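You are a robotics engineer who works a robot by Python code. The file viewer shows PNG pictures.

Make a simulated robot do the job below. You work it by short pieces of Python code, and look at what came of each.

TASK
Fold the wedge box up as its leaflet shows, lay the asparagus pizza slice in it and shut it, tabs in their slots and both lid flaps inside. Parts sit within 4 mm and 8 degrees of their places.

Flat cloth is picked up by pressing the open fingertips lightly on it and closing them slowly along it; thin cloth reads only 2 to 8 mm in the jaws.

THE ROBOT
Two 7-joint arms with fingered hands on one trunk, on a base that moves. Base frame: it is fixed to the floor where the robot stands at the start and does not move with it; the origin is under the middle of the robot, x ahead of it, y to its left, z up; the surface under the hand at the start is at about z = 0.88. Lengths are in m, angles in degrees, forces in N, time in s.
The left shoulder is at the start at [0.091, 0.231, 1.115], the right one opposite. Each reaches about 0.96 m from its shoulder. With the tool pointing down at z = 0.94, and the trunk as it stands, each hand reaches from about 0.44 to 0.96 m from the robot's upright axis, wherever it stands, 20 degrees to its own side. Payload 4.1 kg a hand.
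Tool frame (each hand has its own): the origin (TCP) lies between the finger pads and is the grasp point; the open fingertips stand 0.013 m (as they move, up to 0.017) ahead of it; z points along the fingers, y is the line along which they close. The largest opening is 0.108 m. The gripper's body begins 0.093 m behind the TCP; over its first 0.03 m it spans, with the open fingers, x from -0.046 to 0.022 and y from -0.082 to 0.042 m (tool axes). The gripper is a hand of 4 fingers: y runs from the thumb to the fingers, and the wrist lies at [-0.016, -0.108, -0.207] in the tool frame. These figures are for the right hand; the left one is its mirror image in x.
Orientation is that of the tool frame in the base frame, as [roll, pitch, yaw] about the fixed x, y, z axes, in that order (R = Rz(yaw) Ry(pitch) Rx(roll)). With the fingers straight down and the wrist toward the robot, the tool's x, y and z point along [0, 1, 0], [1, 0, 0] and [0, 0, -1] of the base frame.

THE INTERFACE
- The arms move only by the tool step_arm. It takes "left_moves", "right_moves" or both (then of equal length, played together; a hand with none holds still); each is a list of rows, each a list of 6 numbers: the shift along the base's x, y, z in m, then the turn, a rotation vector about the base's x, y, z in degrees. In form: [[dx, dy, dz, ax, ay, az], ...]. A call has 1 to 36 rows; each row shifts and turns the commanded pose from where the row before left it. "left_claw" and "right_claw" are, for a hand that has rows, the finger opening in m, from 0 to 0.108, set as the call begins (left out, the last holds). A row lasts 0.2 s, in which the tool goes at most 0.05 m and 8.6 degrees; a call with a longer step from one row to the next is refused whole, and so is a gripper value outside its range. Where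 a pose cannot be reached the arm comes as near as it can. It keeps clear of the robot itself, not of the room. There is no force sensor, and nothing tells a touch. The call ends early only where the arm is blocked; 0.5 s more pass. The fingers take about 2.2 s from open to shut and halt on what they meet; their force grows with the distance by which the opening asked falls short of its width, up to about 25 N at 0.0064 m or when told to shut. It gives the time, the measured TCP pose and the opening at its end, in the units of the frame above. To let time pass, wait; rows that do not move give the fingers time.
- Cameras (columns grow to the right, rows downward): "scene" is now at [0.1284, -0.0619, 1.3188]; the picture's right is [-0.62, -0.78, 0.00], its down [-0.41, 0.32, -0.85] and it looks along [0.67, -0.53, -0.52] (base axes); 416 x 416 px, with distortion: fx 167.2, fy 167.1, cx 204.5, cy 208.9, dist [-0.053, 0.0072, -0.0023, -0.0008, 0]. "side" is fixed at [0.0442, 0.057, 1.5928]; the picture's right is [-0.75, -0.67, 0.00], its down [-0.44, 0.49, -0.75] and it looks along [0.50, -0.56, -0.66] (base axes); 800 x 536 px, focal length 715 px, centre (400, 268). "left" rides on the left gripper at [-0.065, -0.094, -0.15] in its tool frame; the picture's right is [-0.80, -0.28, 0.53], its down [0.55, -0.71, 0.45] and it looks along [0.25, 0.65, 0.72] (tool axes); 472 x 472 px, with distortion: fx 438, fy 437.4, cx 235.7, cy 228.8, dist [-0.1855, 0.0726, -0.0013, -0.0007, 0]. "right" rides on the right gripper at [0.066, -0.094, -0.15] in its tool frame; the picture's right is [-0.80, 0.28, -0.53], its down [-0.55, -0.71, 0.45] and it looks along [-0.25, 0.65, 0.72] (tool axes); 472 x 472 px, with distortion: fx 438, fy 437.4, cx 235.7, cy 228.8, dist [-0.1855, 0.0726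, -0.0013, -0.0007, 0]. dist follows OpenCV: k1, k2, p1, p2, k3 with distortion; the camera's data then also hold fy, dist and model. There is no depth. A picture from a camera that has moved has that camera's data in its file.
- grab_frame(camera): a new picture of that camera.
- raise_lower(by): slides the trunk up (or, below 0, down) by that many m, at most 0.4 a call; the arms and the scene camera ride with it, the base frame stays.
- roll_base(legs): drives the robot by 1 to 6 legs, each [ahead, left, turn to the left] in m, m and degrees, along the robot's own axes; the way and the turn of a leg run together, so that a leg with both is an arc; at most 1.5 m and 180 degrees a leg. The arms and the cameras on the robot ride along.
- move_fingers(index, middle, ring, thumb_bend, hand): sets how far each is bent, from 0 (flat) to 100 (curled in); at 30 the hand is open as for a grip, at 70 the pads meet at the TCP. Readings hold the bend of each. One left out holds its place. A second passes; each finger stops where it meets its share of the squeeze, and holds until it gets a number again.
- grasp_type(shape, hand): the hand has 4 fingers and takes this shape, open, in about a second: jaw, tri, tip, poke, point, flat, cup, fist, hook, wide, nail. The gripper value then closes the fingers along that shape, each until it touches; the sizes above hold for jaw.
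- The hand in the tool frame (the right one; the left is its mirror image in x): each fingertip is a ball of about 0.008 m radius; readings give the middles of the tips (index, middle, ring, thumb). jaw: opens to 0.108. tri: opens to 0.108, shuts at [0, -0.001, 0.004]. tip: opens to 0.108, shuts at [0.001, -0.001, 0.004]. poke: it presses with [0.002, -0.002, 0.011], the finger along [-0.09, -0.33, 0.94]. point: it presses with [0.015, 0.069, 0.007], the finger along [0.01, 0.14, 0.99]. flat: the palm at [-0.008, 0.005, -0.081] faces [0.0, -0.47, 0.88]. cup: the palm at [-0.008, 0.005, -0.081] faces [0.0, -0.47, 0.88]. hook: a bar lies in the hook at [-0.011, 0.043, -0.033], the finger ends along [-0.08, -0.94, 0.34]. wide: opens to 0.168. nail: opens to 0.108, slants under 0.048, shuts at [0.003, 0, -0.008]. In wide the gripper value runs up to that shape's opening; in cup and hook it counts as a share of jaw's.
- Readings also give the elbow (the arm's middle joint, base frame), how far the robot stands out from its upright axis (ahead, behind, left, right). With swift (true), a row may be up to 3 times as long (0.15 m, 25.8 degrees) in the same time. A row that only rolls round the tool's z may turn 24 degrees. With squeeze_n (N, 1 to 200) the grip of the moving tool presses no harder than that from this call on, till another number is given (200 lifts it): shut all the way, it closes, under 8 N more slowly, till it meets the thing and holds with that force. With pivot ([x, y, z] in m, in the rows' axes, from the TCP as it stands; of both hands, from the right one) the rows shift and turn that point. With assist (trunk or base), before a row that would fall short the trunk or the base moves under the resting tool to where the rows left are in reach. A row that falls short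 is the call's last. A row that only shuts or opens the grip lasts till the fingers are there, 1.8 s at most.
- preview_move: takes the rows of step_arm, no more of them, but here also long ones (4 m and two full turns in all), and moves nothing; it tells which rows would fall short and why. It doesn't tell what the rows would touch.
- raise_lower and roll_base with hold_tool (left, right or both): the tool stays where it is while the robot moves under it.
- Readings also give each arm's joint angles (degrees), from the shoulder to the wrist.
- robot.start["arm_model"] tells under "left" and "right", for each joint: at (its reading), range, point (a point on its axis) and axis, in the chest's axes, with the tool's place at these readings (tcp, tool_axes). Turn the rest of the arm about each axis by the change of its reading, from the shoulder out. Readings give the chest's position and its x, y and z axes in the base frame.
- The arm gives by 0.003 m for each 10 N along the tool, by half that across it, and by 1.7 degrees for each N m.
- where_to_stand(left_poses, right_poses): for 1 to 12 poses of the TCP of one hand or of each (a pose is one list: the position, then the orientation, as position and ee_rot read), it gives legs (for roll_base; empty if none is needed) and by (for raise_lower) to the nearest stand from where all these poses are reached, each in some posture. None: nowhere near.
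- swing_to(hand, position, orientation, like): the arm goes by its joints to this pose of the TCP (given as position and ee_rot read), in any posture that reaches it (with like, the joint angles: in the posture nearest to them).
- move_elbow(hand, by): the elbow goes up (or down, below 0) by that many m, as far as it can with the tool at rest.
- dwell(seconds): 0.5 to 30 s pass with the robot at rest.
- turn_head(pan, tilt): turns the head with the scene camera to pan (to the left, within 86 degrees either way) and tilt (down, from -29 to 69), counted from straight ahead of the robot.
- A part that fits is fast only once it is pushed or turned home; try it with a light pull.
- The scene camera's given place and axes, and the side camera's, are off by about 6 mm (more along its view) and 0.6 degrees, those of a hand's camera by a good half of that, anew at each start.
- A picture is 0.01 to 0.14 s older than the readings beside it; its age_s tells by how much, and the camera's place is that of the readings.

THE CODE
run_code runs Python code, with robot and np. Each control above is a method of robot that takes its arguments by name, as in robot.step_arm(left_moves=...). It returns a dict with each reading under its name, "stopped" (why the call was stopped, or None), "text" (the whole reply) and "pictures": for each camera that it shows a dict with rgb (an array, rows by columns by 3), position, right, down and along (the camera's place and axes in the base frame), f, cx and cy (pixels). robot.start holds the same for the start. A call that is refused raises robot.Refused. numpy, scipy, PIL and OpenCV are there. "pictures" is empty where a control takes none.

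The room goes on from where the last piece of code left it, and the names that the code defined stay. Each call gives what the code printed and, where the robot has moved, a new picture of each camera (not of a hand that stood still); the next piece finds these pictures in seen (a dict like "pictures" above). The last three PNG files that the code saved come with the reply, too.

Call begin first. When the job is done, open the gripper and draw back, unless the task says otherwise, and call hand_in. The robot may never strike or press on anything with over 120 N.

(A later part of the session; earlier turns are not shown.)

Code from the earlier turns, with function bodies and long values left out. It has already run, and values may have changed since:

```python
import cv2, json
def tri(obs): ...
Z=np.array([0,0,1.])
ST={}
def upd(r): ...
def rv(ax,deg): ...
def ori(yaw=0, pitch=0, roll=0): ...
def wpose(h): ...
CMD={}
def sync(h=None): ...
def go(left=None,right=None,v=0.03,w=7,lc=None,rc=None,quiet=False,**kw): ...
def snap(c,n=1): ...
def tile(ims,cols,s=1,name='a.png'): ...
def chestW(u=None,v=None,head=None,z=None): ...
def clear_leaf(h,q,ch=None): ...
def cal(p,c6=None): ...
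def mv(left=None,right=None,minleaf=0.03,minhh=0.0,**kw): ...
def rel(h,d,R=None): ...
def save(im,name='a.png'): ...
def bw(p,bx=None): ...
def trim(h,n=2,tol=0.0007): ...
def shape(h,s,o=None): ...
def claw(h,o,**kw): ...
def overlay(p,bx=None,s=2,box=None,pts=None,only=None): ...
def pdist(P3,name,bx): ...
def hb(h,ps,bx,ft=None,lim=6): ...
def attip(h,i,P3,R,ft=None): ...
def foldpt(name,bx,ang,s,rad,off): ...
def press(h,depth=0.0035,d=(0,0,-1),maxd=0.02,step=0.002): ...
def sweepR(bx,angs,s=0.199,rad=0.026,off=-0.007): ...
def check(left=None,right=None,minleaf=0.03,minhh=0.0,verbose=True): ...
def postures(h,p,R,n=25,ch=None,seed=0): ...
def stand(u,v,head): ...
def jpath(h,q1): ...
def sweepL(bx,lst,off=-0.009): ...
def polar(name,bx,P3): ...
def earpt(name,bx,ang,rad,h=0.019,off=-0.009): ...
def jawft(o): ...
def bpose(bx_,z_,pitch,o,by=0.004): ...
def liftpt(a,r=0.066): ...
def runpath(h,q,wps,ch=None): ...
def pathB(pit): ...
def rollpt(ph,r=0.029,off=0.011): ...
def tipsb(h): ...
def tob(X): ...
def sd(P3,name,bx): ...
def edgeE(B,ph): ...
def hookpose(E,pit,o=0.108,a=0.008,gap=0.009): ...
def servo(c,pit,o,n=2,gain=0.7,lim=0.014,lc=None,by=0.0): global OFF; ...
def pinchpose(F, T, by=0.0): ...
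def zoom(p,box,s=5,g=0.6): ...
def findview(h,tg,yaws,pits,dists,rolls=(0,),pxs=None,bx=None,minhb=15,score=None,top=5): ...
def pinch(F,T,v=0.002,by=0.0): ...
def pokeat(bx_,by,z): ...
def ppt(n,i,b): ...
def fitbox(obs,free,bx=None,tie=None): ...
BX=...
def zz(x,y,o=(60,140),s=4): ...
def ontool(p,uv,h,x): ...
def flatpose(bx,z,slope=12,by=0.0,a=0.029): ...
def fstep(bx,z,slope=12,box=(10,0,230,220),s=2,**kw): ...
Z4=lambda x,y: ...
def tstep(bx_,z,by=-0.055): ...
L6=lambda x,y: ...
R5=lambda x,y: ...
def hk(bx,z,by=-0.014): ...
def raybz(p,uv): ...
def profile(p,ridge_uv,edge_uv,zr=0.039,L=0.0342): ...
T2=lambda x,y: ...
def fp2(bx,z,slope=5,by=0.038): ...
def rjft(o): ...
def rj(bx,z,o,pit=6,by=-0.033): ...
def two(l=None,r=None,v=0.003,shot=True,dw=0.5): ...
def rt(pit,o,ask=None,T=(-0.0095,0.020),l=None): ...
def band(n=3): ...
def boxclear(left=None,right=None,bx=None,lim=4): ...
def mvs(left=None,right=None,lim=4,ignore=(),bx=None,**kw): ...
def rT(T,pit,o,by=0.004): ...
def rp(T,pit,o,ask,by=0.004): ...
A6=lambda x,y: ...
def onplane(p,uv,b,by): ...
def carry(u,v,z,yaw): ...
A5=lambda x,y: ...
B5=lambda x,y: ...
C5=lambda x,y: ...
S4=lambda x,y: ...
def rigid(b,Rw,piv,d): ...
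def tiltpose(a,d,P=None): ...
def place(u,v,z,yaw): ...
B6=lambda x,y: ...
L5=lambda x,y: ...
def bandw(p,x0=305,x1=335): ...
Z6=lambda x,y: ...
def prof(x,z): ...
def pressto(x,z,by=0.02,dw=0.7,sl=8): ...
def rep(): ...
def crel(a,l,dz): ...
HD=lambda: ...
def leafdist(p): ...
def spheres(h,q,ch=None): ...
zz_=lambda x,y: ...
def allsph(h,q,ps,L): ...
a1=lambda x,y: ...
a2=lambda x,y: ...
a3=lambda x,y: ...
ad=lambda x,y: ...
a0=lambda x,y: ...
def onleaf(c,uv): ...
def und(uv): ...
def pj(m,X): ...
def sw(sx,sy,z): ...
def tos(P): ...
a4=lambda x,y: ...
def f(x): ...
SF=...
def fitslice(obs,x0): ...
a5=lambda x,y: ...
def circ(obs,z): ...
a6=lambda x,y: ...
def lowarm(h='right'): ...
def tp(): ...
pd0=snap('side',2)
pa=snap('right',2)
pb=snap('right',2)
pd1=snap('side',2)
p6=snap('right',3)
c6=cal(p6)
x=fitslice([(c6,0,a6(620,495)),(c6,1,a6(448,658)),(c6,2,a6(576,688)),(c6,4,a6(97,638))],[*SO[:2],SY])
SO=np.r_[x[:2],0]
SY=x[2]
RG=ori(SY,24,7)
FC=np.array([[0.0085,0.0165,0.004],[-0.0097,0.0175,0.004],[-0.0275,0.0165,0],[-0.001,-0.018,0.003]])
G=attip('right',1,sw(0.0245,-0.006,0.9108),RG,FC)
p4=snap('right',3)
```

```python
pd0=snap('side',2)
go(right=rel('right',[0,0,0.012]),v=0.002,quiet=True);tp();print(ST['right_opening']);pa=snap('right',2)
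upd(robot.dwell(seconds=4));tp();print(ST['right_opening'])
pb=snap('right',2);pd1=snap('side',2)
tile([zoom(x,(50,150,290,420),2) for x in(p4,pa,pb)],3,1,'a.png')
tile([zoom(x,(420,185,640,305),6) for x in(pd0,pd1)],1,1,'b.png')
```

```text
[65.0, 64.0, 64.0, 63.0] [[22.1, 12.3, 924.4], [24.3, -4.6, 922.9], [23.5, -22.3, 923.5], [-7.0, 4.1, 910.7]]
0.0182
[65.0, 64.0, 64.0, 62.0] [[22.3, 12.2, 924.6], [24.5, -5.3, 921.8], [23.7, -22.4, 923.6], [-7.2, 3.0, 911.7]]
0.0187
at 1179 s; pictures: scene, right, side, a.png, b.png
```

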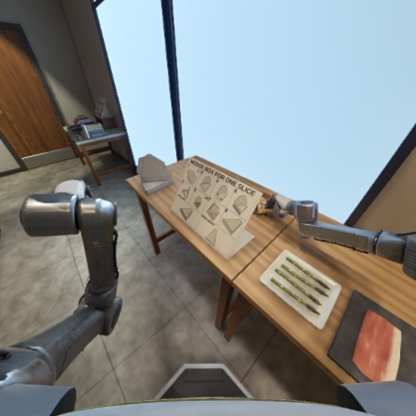

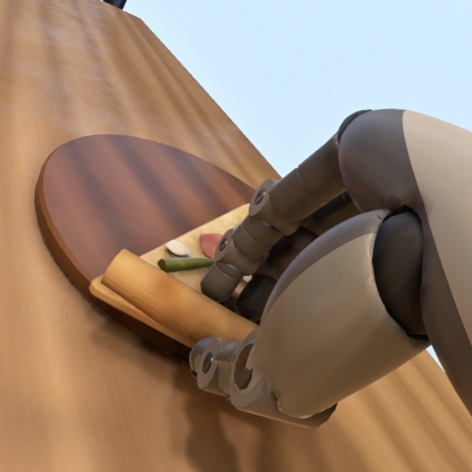

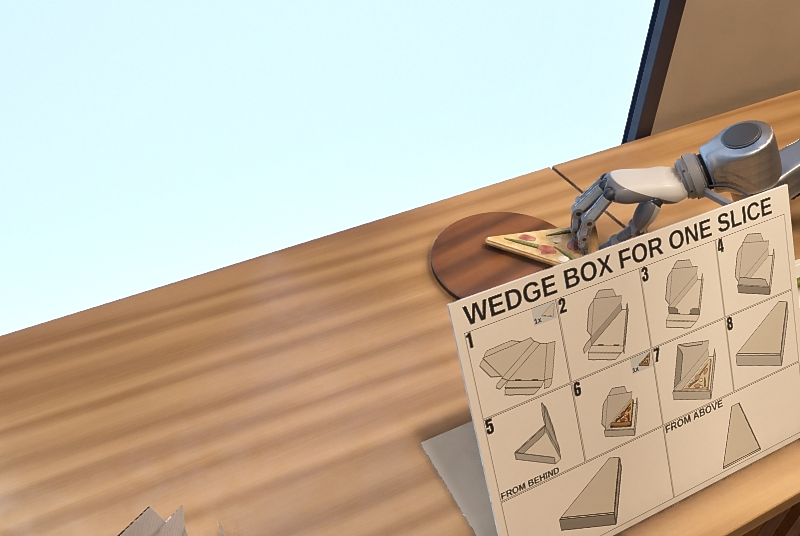

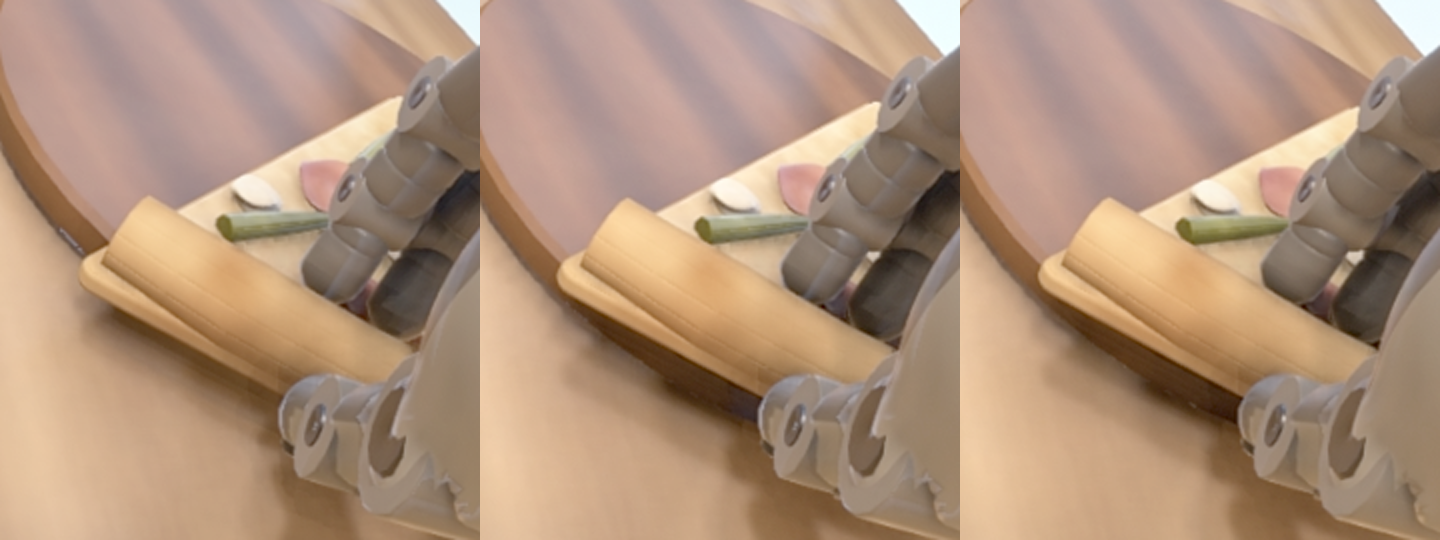

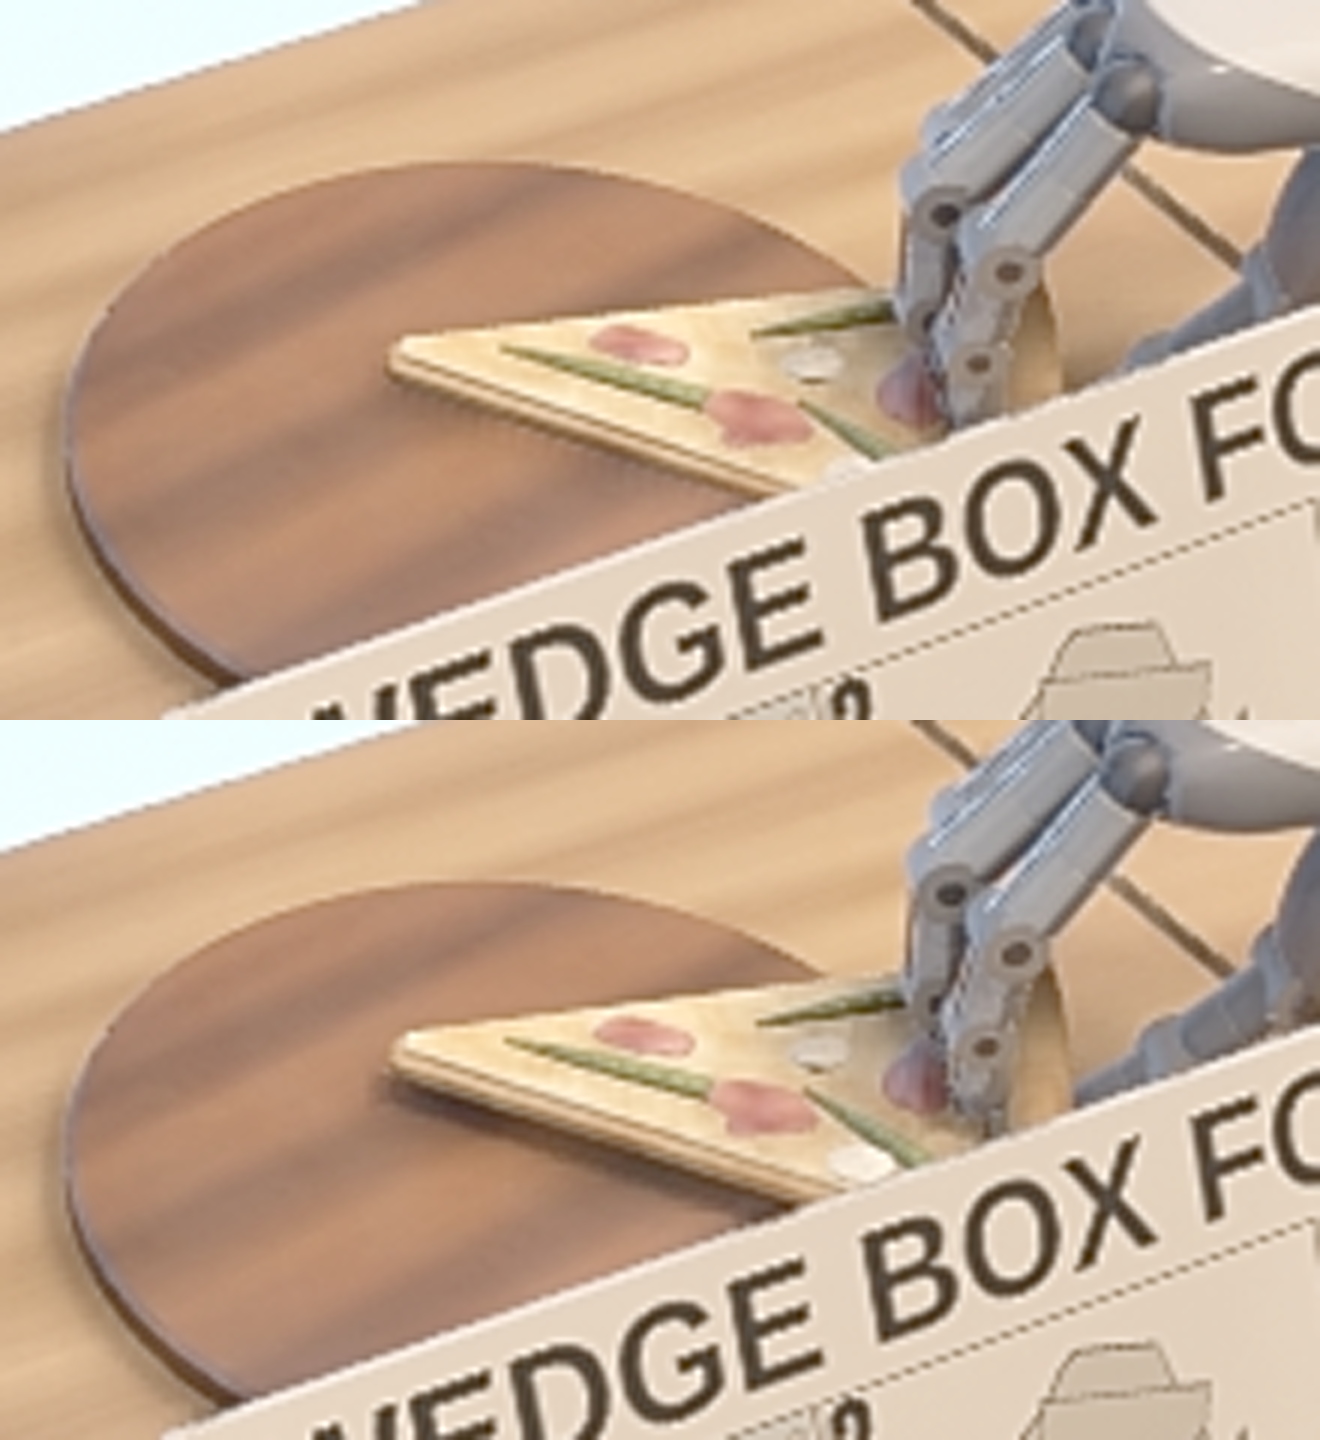

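```python
def shift(p,q,box):
    a=cv2.cvtColor(p['rgb'],cv2.COLOR_RGB2GRAY).astype('f4');b=cv2.cvtColor(q['rgb'],cv2.COLOR_RGB2GRAY).astype('f4');x0,y0,x1,y1=box
    T=cv2.resize(a[y0:y1,x0:x1],None,fx=4,fy=4,interpolation=cv2.INTER_CUBIC);I=cv2.resize(b[y0-14:y1+14,x0-14:x1+14],None,fx=4,fy=4,interpolation=cv2.INTER_CUBIC)
    r=cv2.matchTemplate(I,T,cv2.TM_CCOEFF_NORMED);y,x=np.unravel_index(r.argmax(),r.shape);return (x/4-14,y/4-14,round(float(r.max()),2))
def grip(ref=None):
    p=snap('right',2);print('t',ST['time_s'],'open',ST['right_opening'],ST['right_bend'],'asp',shift(ref or pb,p,(152,250,205,278)),'crust',shift(ref or pb,p,(112,272,150,305)));return p
go(right=rel('right',[0,0,0.012]),v=0.003,quiet=True);grip()
for i in range(3):
    upd(robot.dwell(seconds=4));grip()
d=rv(Z,SY).apply([0.012,0,0]);e=rv(Z,SY).apply([0,0.012,0]);P,R=CMD['right']
go(right=[(P+d,R),(P,R),(P+e,R),(P,R),(P+[0,0,0.012],R),(P,R)],v=0.012,quiet=True);pc=grip()
tile([zoom(x,(50,150,290,420),2) for x in(p4,pb,pc)],3,1,'a.png')
```

```text
t 1180.0 open 0.0187 [65.0, 64.0, 64.0, 62.0] asp (np.float64(0.0), np.float64(0.0), 1.0) crust (np.float64(0.0), np.float64(0.25), 1.0)
t 1184.0 open 0.0191 [65.0, 64.0, 65.0, 62.0] asp (np.float64(-0.25), np.float64(-0.5), 0.99) crust (np.float64(-0.75), np.float64(0.0), 1.0)
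t 1188.0 open 0.0195 [65.0, 64.0, 65.0, 62.0] asp (np.float64(-1.0), np.float64(-0.25), 0.99) crust (np.float64(-0.25), np.float64(0.75), 1.0)
t 1192.0 open 0.0195 [65.0, 64.0, 65.0, 62.0] asp (np.float64(-0.75), np.float64(0.0), 0.99) crust (np.float64(-0.5), np.float64(0.5), 1.0)
t 1193.9 open 0.0195 [65.0, 65.0, 65.0, 62.0] asp (np.float64(-0.75), np.float64(0.0), 0.99) crust (np.float64(-0.25), np.float64(0.75), 1.0)
at 1194 s; pictures: scene, right, side, a.png
```

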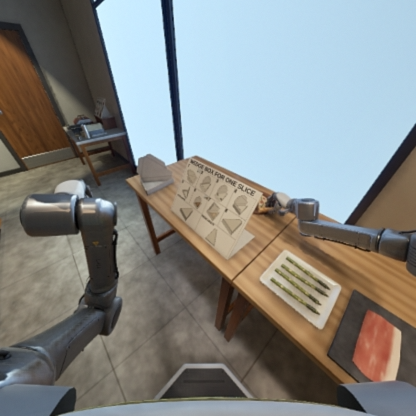

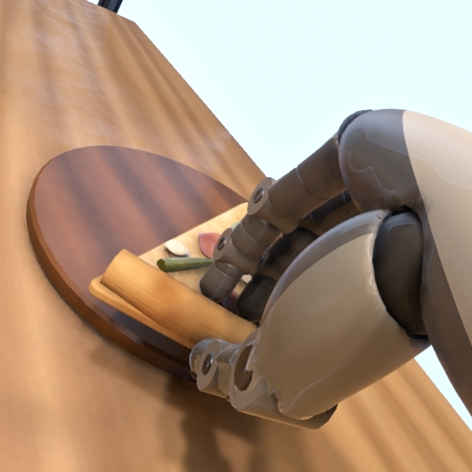

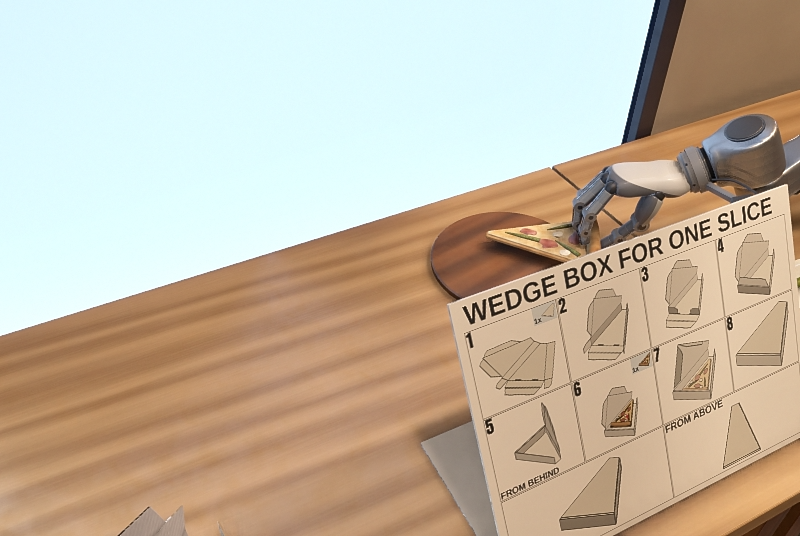

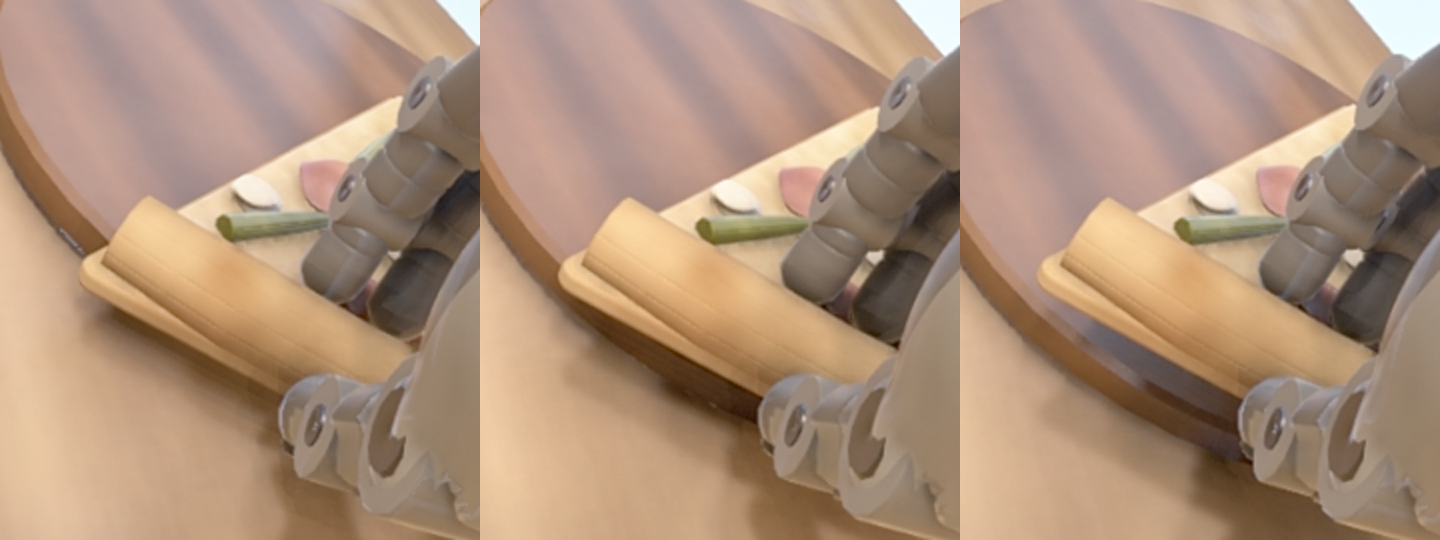

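```python
Tp,TR=p4['tool']
SH=(TR.inv().apply(np.r_[SO[:2],0.891]-Tp),TR.inv()*rv(Z,SY))   # slice frame in the tool
print(SH[0])
P,R=CMD['right']
mv(right=[(P+[0.01,-0.005,0.06],R),(P+[0.015,-0.01,0.19],R)],minleaf=0.05,v=0.012,w=3);grip()
q=np.array(ST['right_joint angles']);c,A=chestW();print([round(clear_leaf('right',q,(c+[0,0,d],A)),3) for d in (0,0.05,0.1,0.15)])
upd(robot.raise_lower(by=0.15));sync();grip()
mv(right=(crel(0.75,-0.27,-0.14),ori(HD()-13,24,7)),minleaf=0.05,v=0.012,w=3);grip();print(lowarm())
```

```text
[-0.0048 -0.0134  0.0144]
right at [ 0.6301 -0.562   1.1227] err mm [ 2.1 -0.5 -0.3] deg [-0.2  0.3 -0.3] bend [65.0, 65.0, 65.0, 62.0] elb [ 0.44 -1.05  1.35] q [  86   77 -103   95   27  -17   90]
t 1197.8 open 0.02 [65.0, 65.0, 65.0, 62.0] asp (np.float64(-1.25), np.float64(-0.25), 0.99) crust (np.float64(-0.5), np.float64(1.0), 1.0)
[np.float64(0.112), np.float64(0.146), np.float64(0.187), np.float64(0.213)]
t 1200.2 open 0.019 [65.0, 64.0, 65.0, 62.0] asp (np.float64(-2.0), np.float64(0.0), 0.99) crust (np.float64(-0.5), np.float64(0.5), 0.99)
right at [ 0.5384 -0.539   1.2642] err mm [-0.7 -1.1  0.6] deg [0.1 0.2 0. ] bend [65.0, 64.0, 66.0, 63.0] elb [ 0.45 -1.01  1.49] q [ 84  71 -96 113  21 -57 108]
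t 1202.4 open 0.0172 [65.0, 64.0, 66.0, 63.0] asp (np.float64(-0.75), np.float64(0.75), 0.98) crust (np.float64(0.25), np.float64(0.0), 0.99)
(array([ 0.392, -0.714,  1.341]), np.float64(1.293))
at 1202 s; pictures: scene, right, left, side
```

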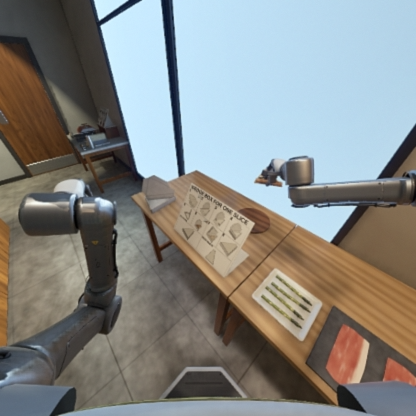

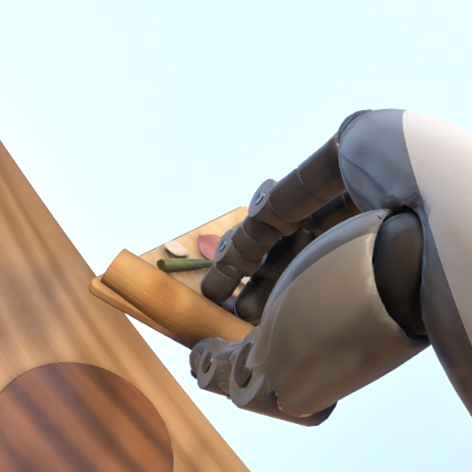

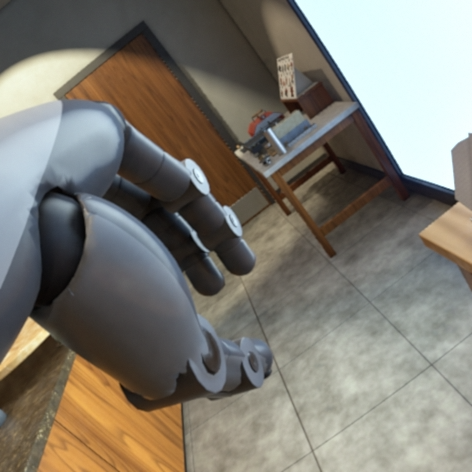

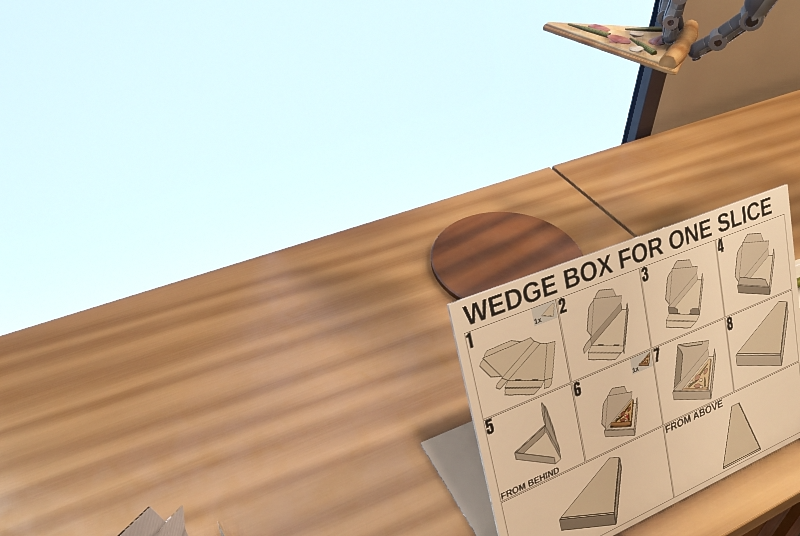

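```python
upd(robot.turn_head(pan=-10,tilt=30))
stand(-0.25,-0.70,8);grip()
stand(-0.44,0.20,8);grip()
print(wpose('right')[0],ST['stopped'])
```

```text
chest [-0.2504 -0.7037  1.4085] head 8.2
t 1207.8 open 0.0174 [65.0, 65.0, 66.0, 63.0] asp (np.float64(-1.25), np.float64(0.75), 0.93) crust (np.float64(-0.25), np.float64(0.0), 0.99)
chest [-0.4402  0.2074  1.4077] head 8.0
t 1213.4 open 0.0178 [65.0, 65.0, 66.0, 63.0] asp (np.float64(-2.5), np.float64(1.0), 0.9) crust (np.float64(0.5), np.float64(0.25), 0.99)
[0.3394 0.0462 1.2663] None
at 1213 s; pictures: scene, right, left, side
```

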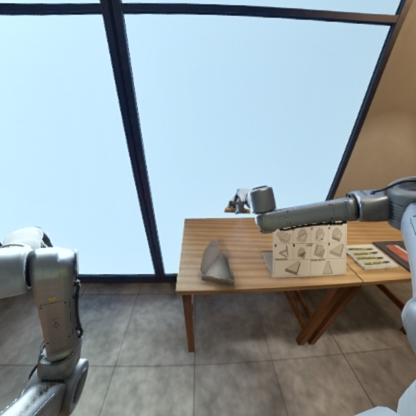

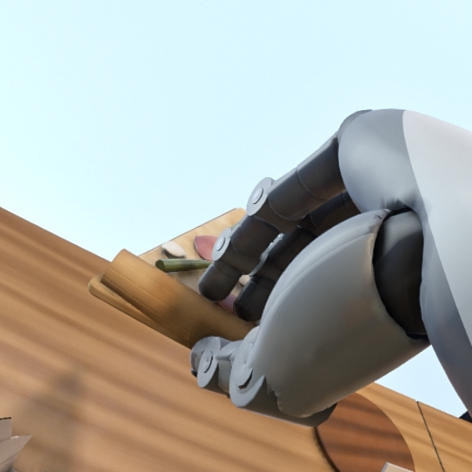

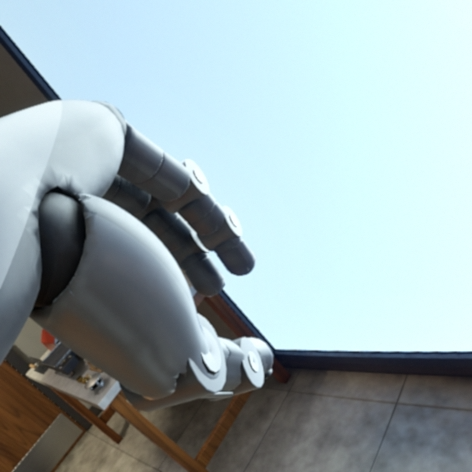

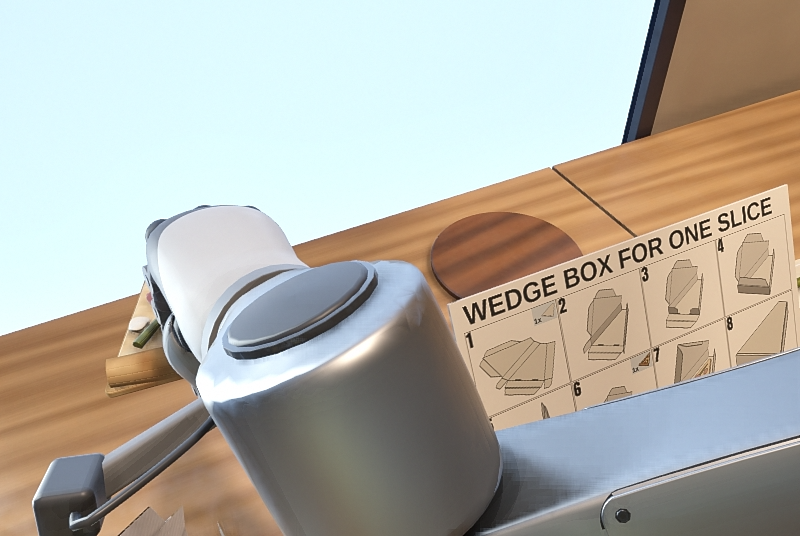

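```python
upd(robot.raise_lower(by=-0.15));sync()
def spose(bx0,by,z,tilt=0,dyaw=0):
    Rs=rv(Z,BX['yaw']+dyaw)*rv([0,1,0],tilt);P=bw(np.array([bx0,by,z]),BX);R=Rs*SH[1].inv();return P-R.apply(SH[0]),R
SP=np.array([(0,0.06,0),(0.163,0.004,0),(0.163,-0.004,0),(0,-0.06,0),(0.1366,-0.0022,0.0125),(0.0622,0.0071,0.0125),(0.0737,-0.0169,0.0125),(0.0157,0.0544,0.0185),(0,0.059,0.0085),(0.1628,0,0.0085)])
def spts(ps=None):
    ps=ps or wpose('right');return ps[0]+ps[1].apply(SH[0]+SH[1].apply(SP))
mvs(right=[spose(0.04,-0.04,0.20),spose(0.04,-0.035,0.075)],v=0.015,w=3,minleaf=0.04);grip();print(lowarm())
pr=snap('right',2);ps=snap('scene',2)
save(overlay(pr,BX,3,pts=spts(),only=['base','R','L','lid','s','fB','fS']),'a.png')
```

```text
right at [0.2868 0.0822 0.9729] err mm [-0.7  0.5 -0.6] deg [ 0.1 -0.  -0.1] bend [65.0, 65.0, 66.0, 63.0] elb [ 0.   -0.21  1.25] q [  73   58 -101  114    8  -75  125]
t 1219.0 open 0.0171 [65.0, 65.0, 66.0, 63.0] asp (np.float64(-2.0), np.float64(2.25), 0.84) crust (np.float64(1.0), np.float64(0.0), 0.98)
(array([0.061, 0.052, 1.057]), np.float64(1.009))
at 1219 s; pictures: scene, right, left, side, a.png
```

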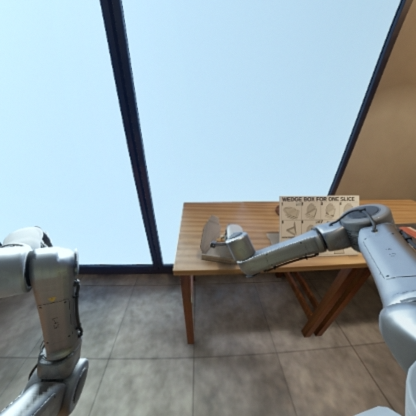

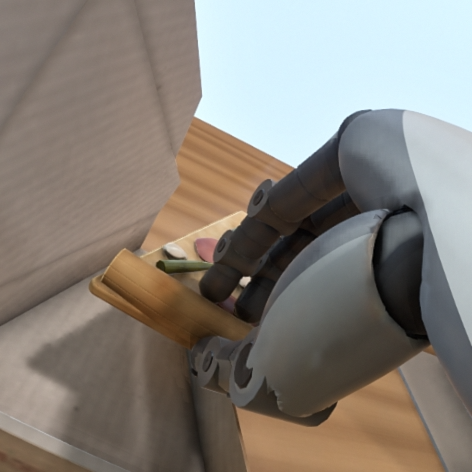

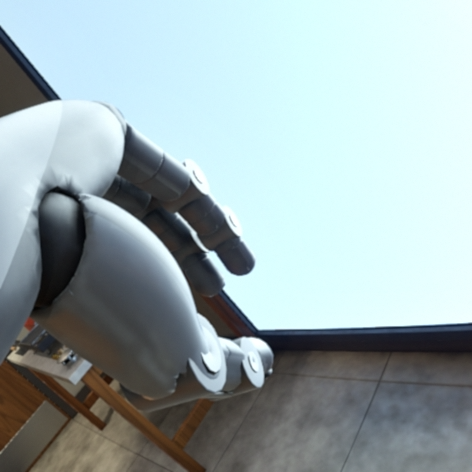

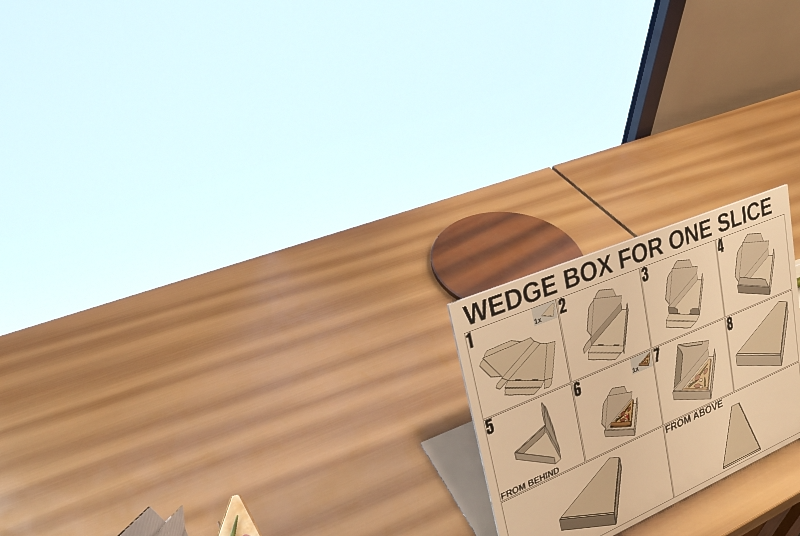

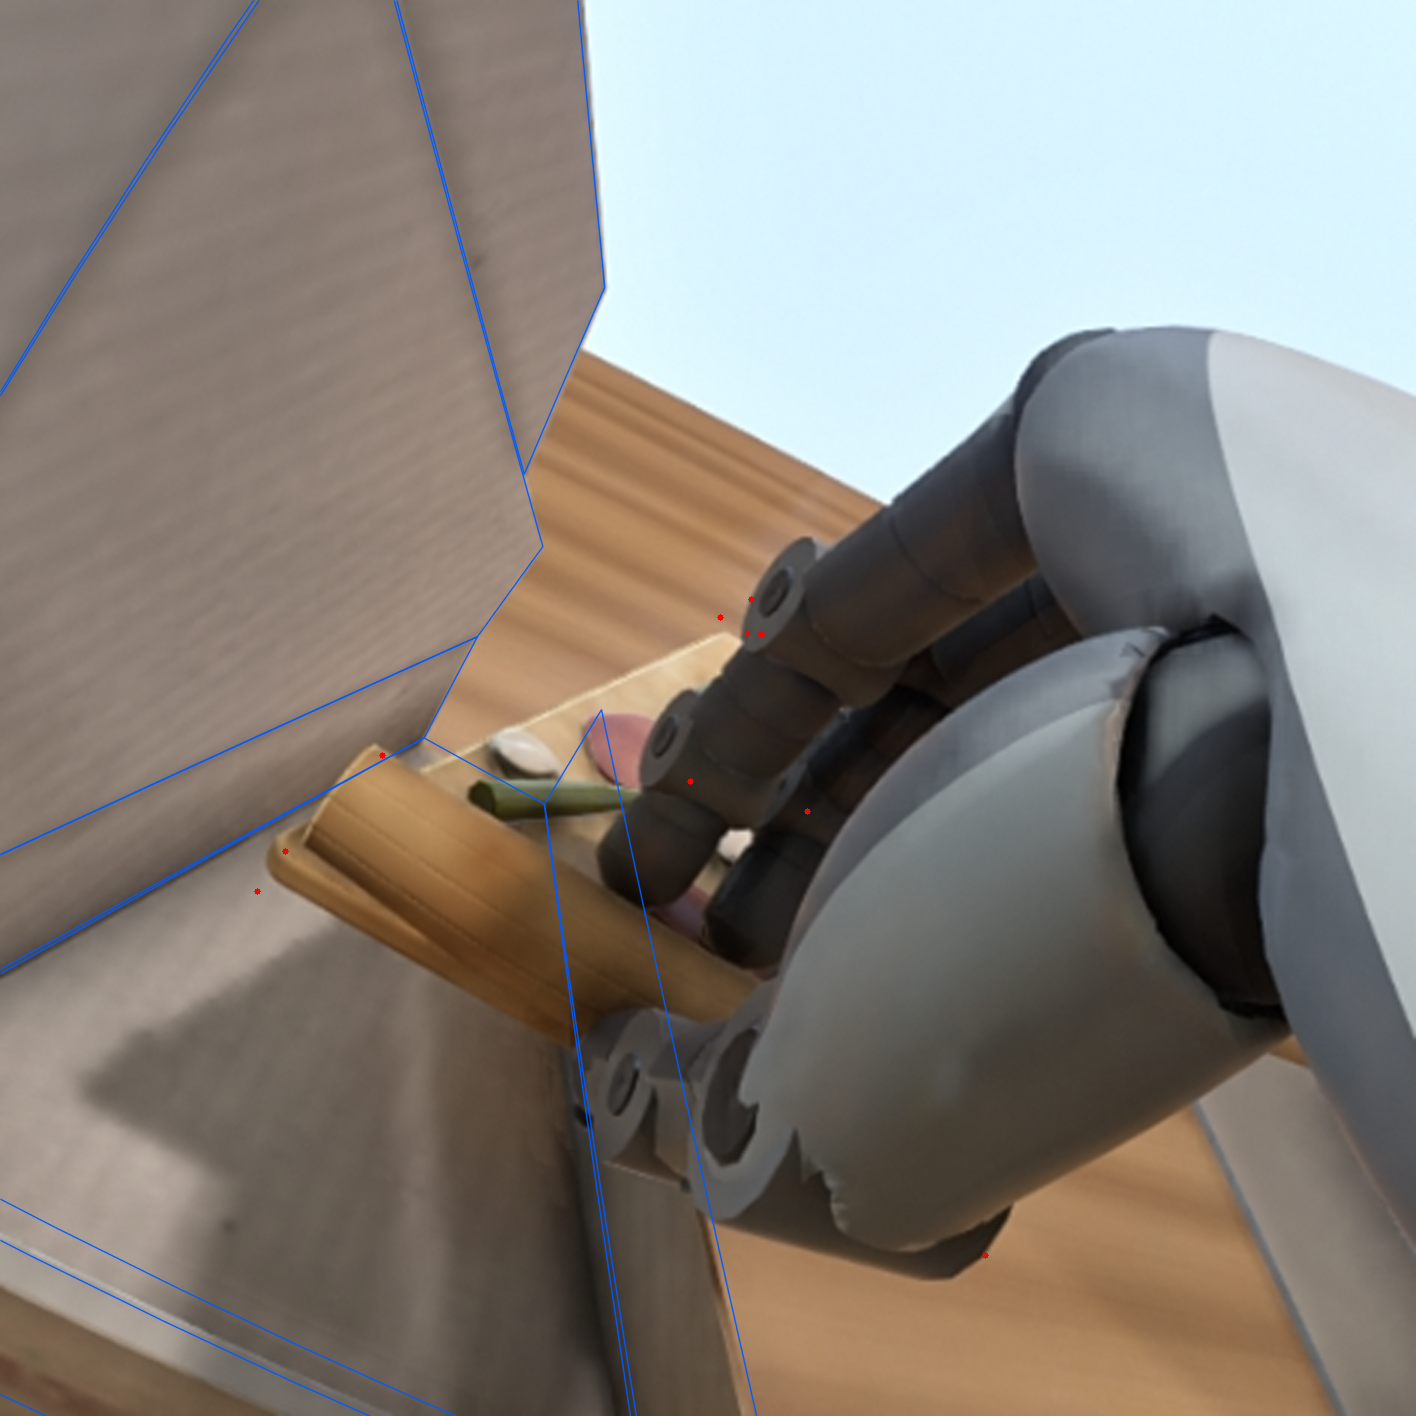

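```python
pd=snap('side',2);cr=cal(pr);cd=cal(pd);a7=lambda x,y:zz(x,y,(0,0),3)
T=tri([(cr,a7(730,635)),(cd,(235.5,495.5))]);print(tob(T[0]),T[1],'model',tob(spts()[9]))
save(overlay(pd,BX,6,box=(90,470,290,536),pts=spts()),'a.png')
save(overlay(ps,BX,12,box=(185,205,265,275),pts=spts()),'b.png')
```

```text
[ 0.1981 -0.0363  0.0727] [array([1.4, 1.7]), array([-1.7, -0.3])] model [ 0.202  -0.0348  0.0829]
at 1219 s; pictures: a.png, b.png
```

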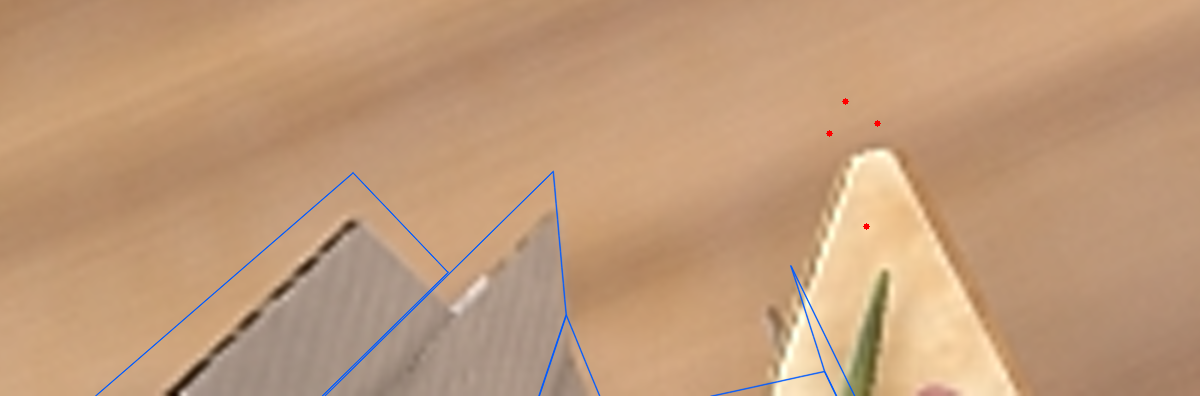

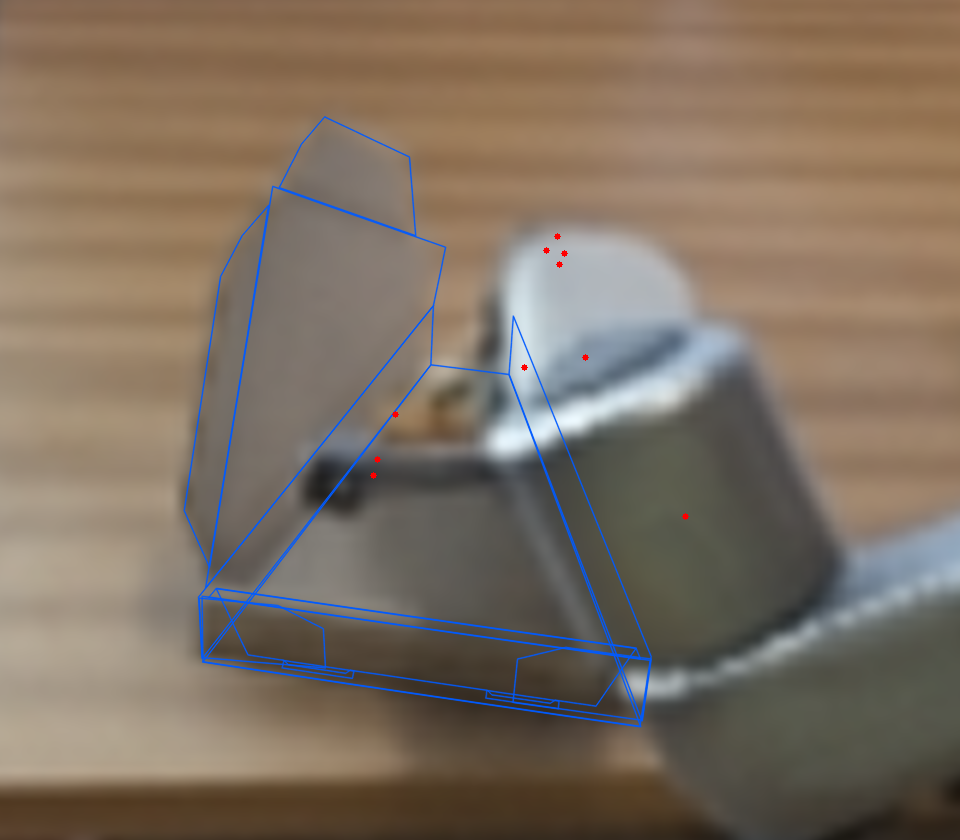

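```python
a8=lambda x,y:zz(x,y,(90,470),6)
BX=fitbox([(pr,'lid',1,a7(542,547)),(pr,'L',1,a7(478,636)),(pr,'L',0,a7(424,738)),(pr,'fS',1,a7(605,288)),(pr,'fS',0,a7(524,474)),(pd,'fS',1,a8(355,220)),(pd,'fS',0,a8(455,316)),(pd,'lid',1,a8(553,212)),(pd,'R',1,a8(772,308))],['u','v','lid'],BX)
tp_=wpose('right');Tl=SH[1].inv().apply(tp_[1].inv().apply(T[0]-tp_[0])-SH[0]);print(Tl)
SH0=SH
piv=np.array([0.008,0,0.013]);dR=rv(Z,np.degrees(np.arctan2(Tl[1],0.155)))*rv([0,1,0],np.degrees(np.arctan2(0.0085-Tl[2],0.155)))
SH=(SH[0]+SH[1].apply(piv-dR.apply(piv)),SH[1]*dR)
for b0,z,tilt in((0.035,0.02,6.5),(0.04,0.02,6.5),(0.04,0.015,5),(0.045,0.012,4),(0.045,0.008,2.5),(0.05,0.008,2.5)):
    print(b0,z,tilt,hb('right',spose(b0,0,z,tilt),BX,lim=15))
save(overlay(pr,BX,3,pts=spts(),only=['base','R','L','lid','s','fB','fS']),'a.png')
```

```text
{'u': 0.2448, 'v': 0.1253, 'lid': 0.8101} res [-1.7  1.9 -2.8  2.5 -2.7  2.5 -0.8  1.9 -1.8  2.4  0.3 -2.5 -1.1 -2.2 -0.2 -2.1  2.7 -2.5]
[ 0.1589 -0.0014 -0.0017]
0.035 0.02 6.5 {'B': {'tm': 0, 'td': 1}, 'I': {'tm': -3, 'td': -2}}
0.04 0.02 6.5 {'B': {'tm': 4, 'td': 5}, 'I': {'tm': 0, 'td': 1}}
0.04 0.015 5 {'B': {'tm': 2, 'td': 3}, 'I': {'tm': -3, 'td': -2}}
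0.045 0.012 4 {'base': {'ttip': 14}, 'B': {'tm': 2, 'td': 7, 'tp': 12}, 'I': {'tm': -2, 'td': 2, 'tp': 13}}
0.045 0.008 2.5 {'base': {'ttip': 10, 'td': 12}, 'B': {'tm': -1, 'td': 7, 'tp': 7}, 'I': {'tm': -6, 'td': 2, 'tp': 9}, 'table': {'ttip': 11}}
0.05 0.008 2.5 {'base': {'ttip': 10, 'td': 12}, 'B': {'tm': 4, 'tp': 7, 'td': 12}, 'I': {'tm': -1, 'td': 7, 'tp': 7}, 'table': {'ttip': 11}}
at 1219 s; pictures: a.png
```

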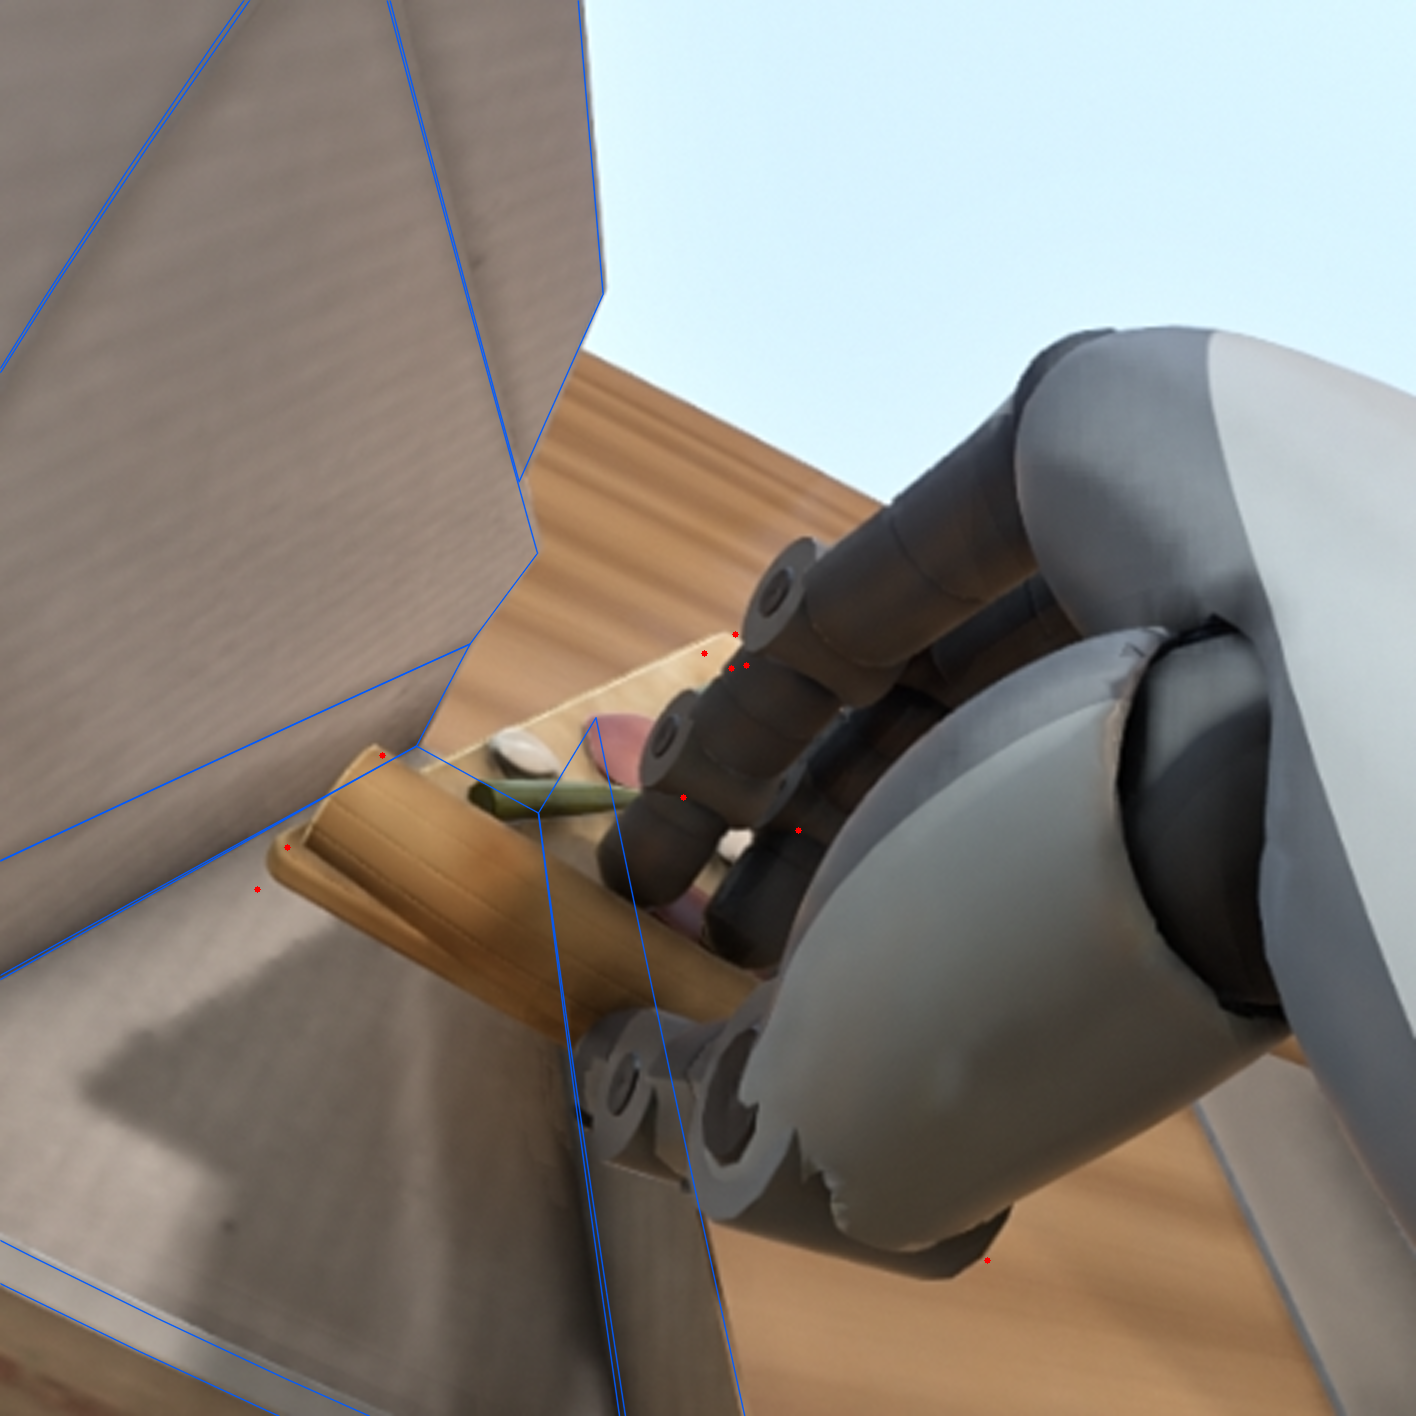

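```python
for b0,z,tilt in((0.05,0.02,6),(0.05,0.012,10),(0.05,0.003,14),(0.05,0.003,18)):
    print(b0,z,tilt,hb('right',spose(b0,0,z,tilt),BX,lim=15))
mvs(right=[spose(0.048,-0.003,0.07,3),spose(0.05,0,0.05,6)],v=0.008,w=2);trim('right')
mvs(right=[spose(0.05,0,0.028,6)],v=0.005,w=2);trim('right')
pr=snap('right',2);pd=snap('side',2);print(np.round(tob(spts())*1000))
save(overlay(pr,BX,3,pts=spts(),only=['base','R','L','lid','s']),'a.png')
save(overlay(pd,BX,6,box=(90,470,290,536),pts=spts()),'b.png')
```

```text
0.05 0.02 6 {'B': {'tm': 13, 'td': 14}, 'I': {'tm': 8, 'td': 9}}
0.05 0.012 10 {'base': {'ttip': 15}, 'B': {'tm': 11, 'td': 15}, 'I': {'tm': 7, 'td': 10}}
0.05 0.003 14 {'base': {'ttip': 6, 'td': 10, 'f1tip': 10}, 'B': {'tm': 11, 'tp': 13}, 'I': {'tm': 6, 'tp': 11, 'td': 11}, 'table': {'ttip': 7}}
0.05 0.003 18 {'base': {'ttip': 6, 'f1tip': 8, 'f2tip': 9}, 'B': {'tm': 14}, 'I': {'tm': 9, 'td': 13, 'tp': 15}, 'table': {'ttip': 8}}
right at [0.3013 0.1163 0.9463] err mm [-0.5  1.3 -1.4] deg [ 0.1  0.  -0.1] bend [65.0, 65.0, 66.0, 63.0] elb [ 0.02 -0.19  1.23] q [  72   52 -100  108   11  -73  125]
right at [0.3014 0.1145 0.9266] err mm [-0.4 -0.5  0.9] deg [-0.4  0.   0.4] bend [66.0, 65.0, 66.0, 63.0] elb [ 0.02 -0.18  1.22] q [  72   51 -102  106    9  -72  126]
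[[ 48.  60.  28.]
 [210.   4.  11.]
 [210.  -4.  11.]
 [ 48. -60.  29.]
 [185.  -2.  26.]
 [111.   7.  34.]
 [122. -17.  33.]
 [ 66.  55.  45.]
 [ 49.  59.  36.]
 [211.  -0.  19.]]
at 1226 s; pictures: scene, right, side, a.png, b.png
```

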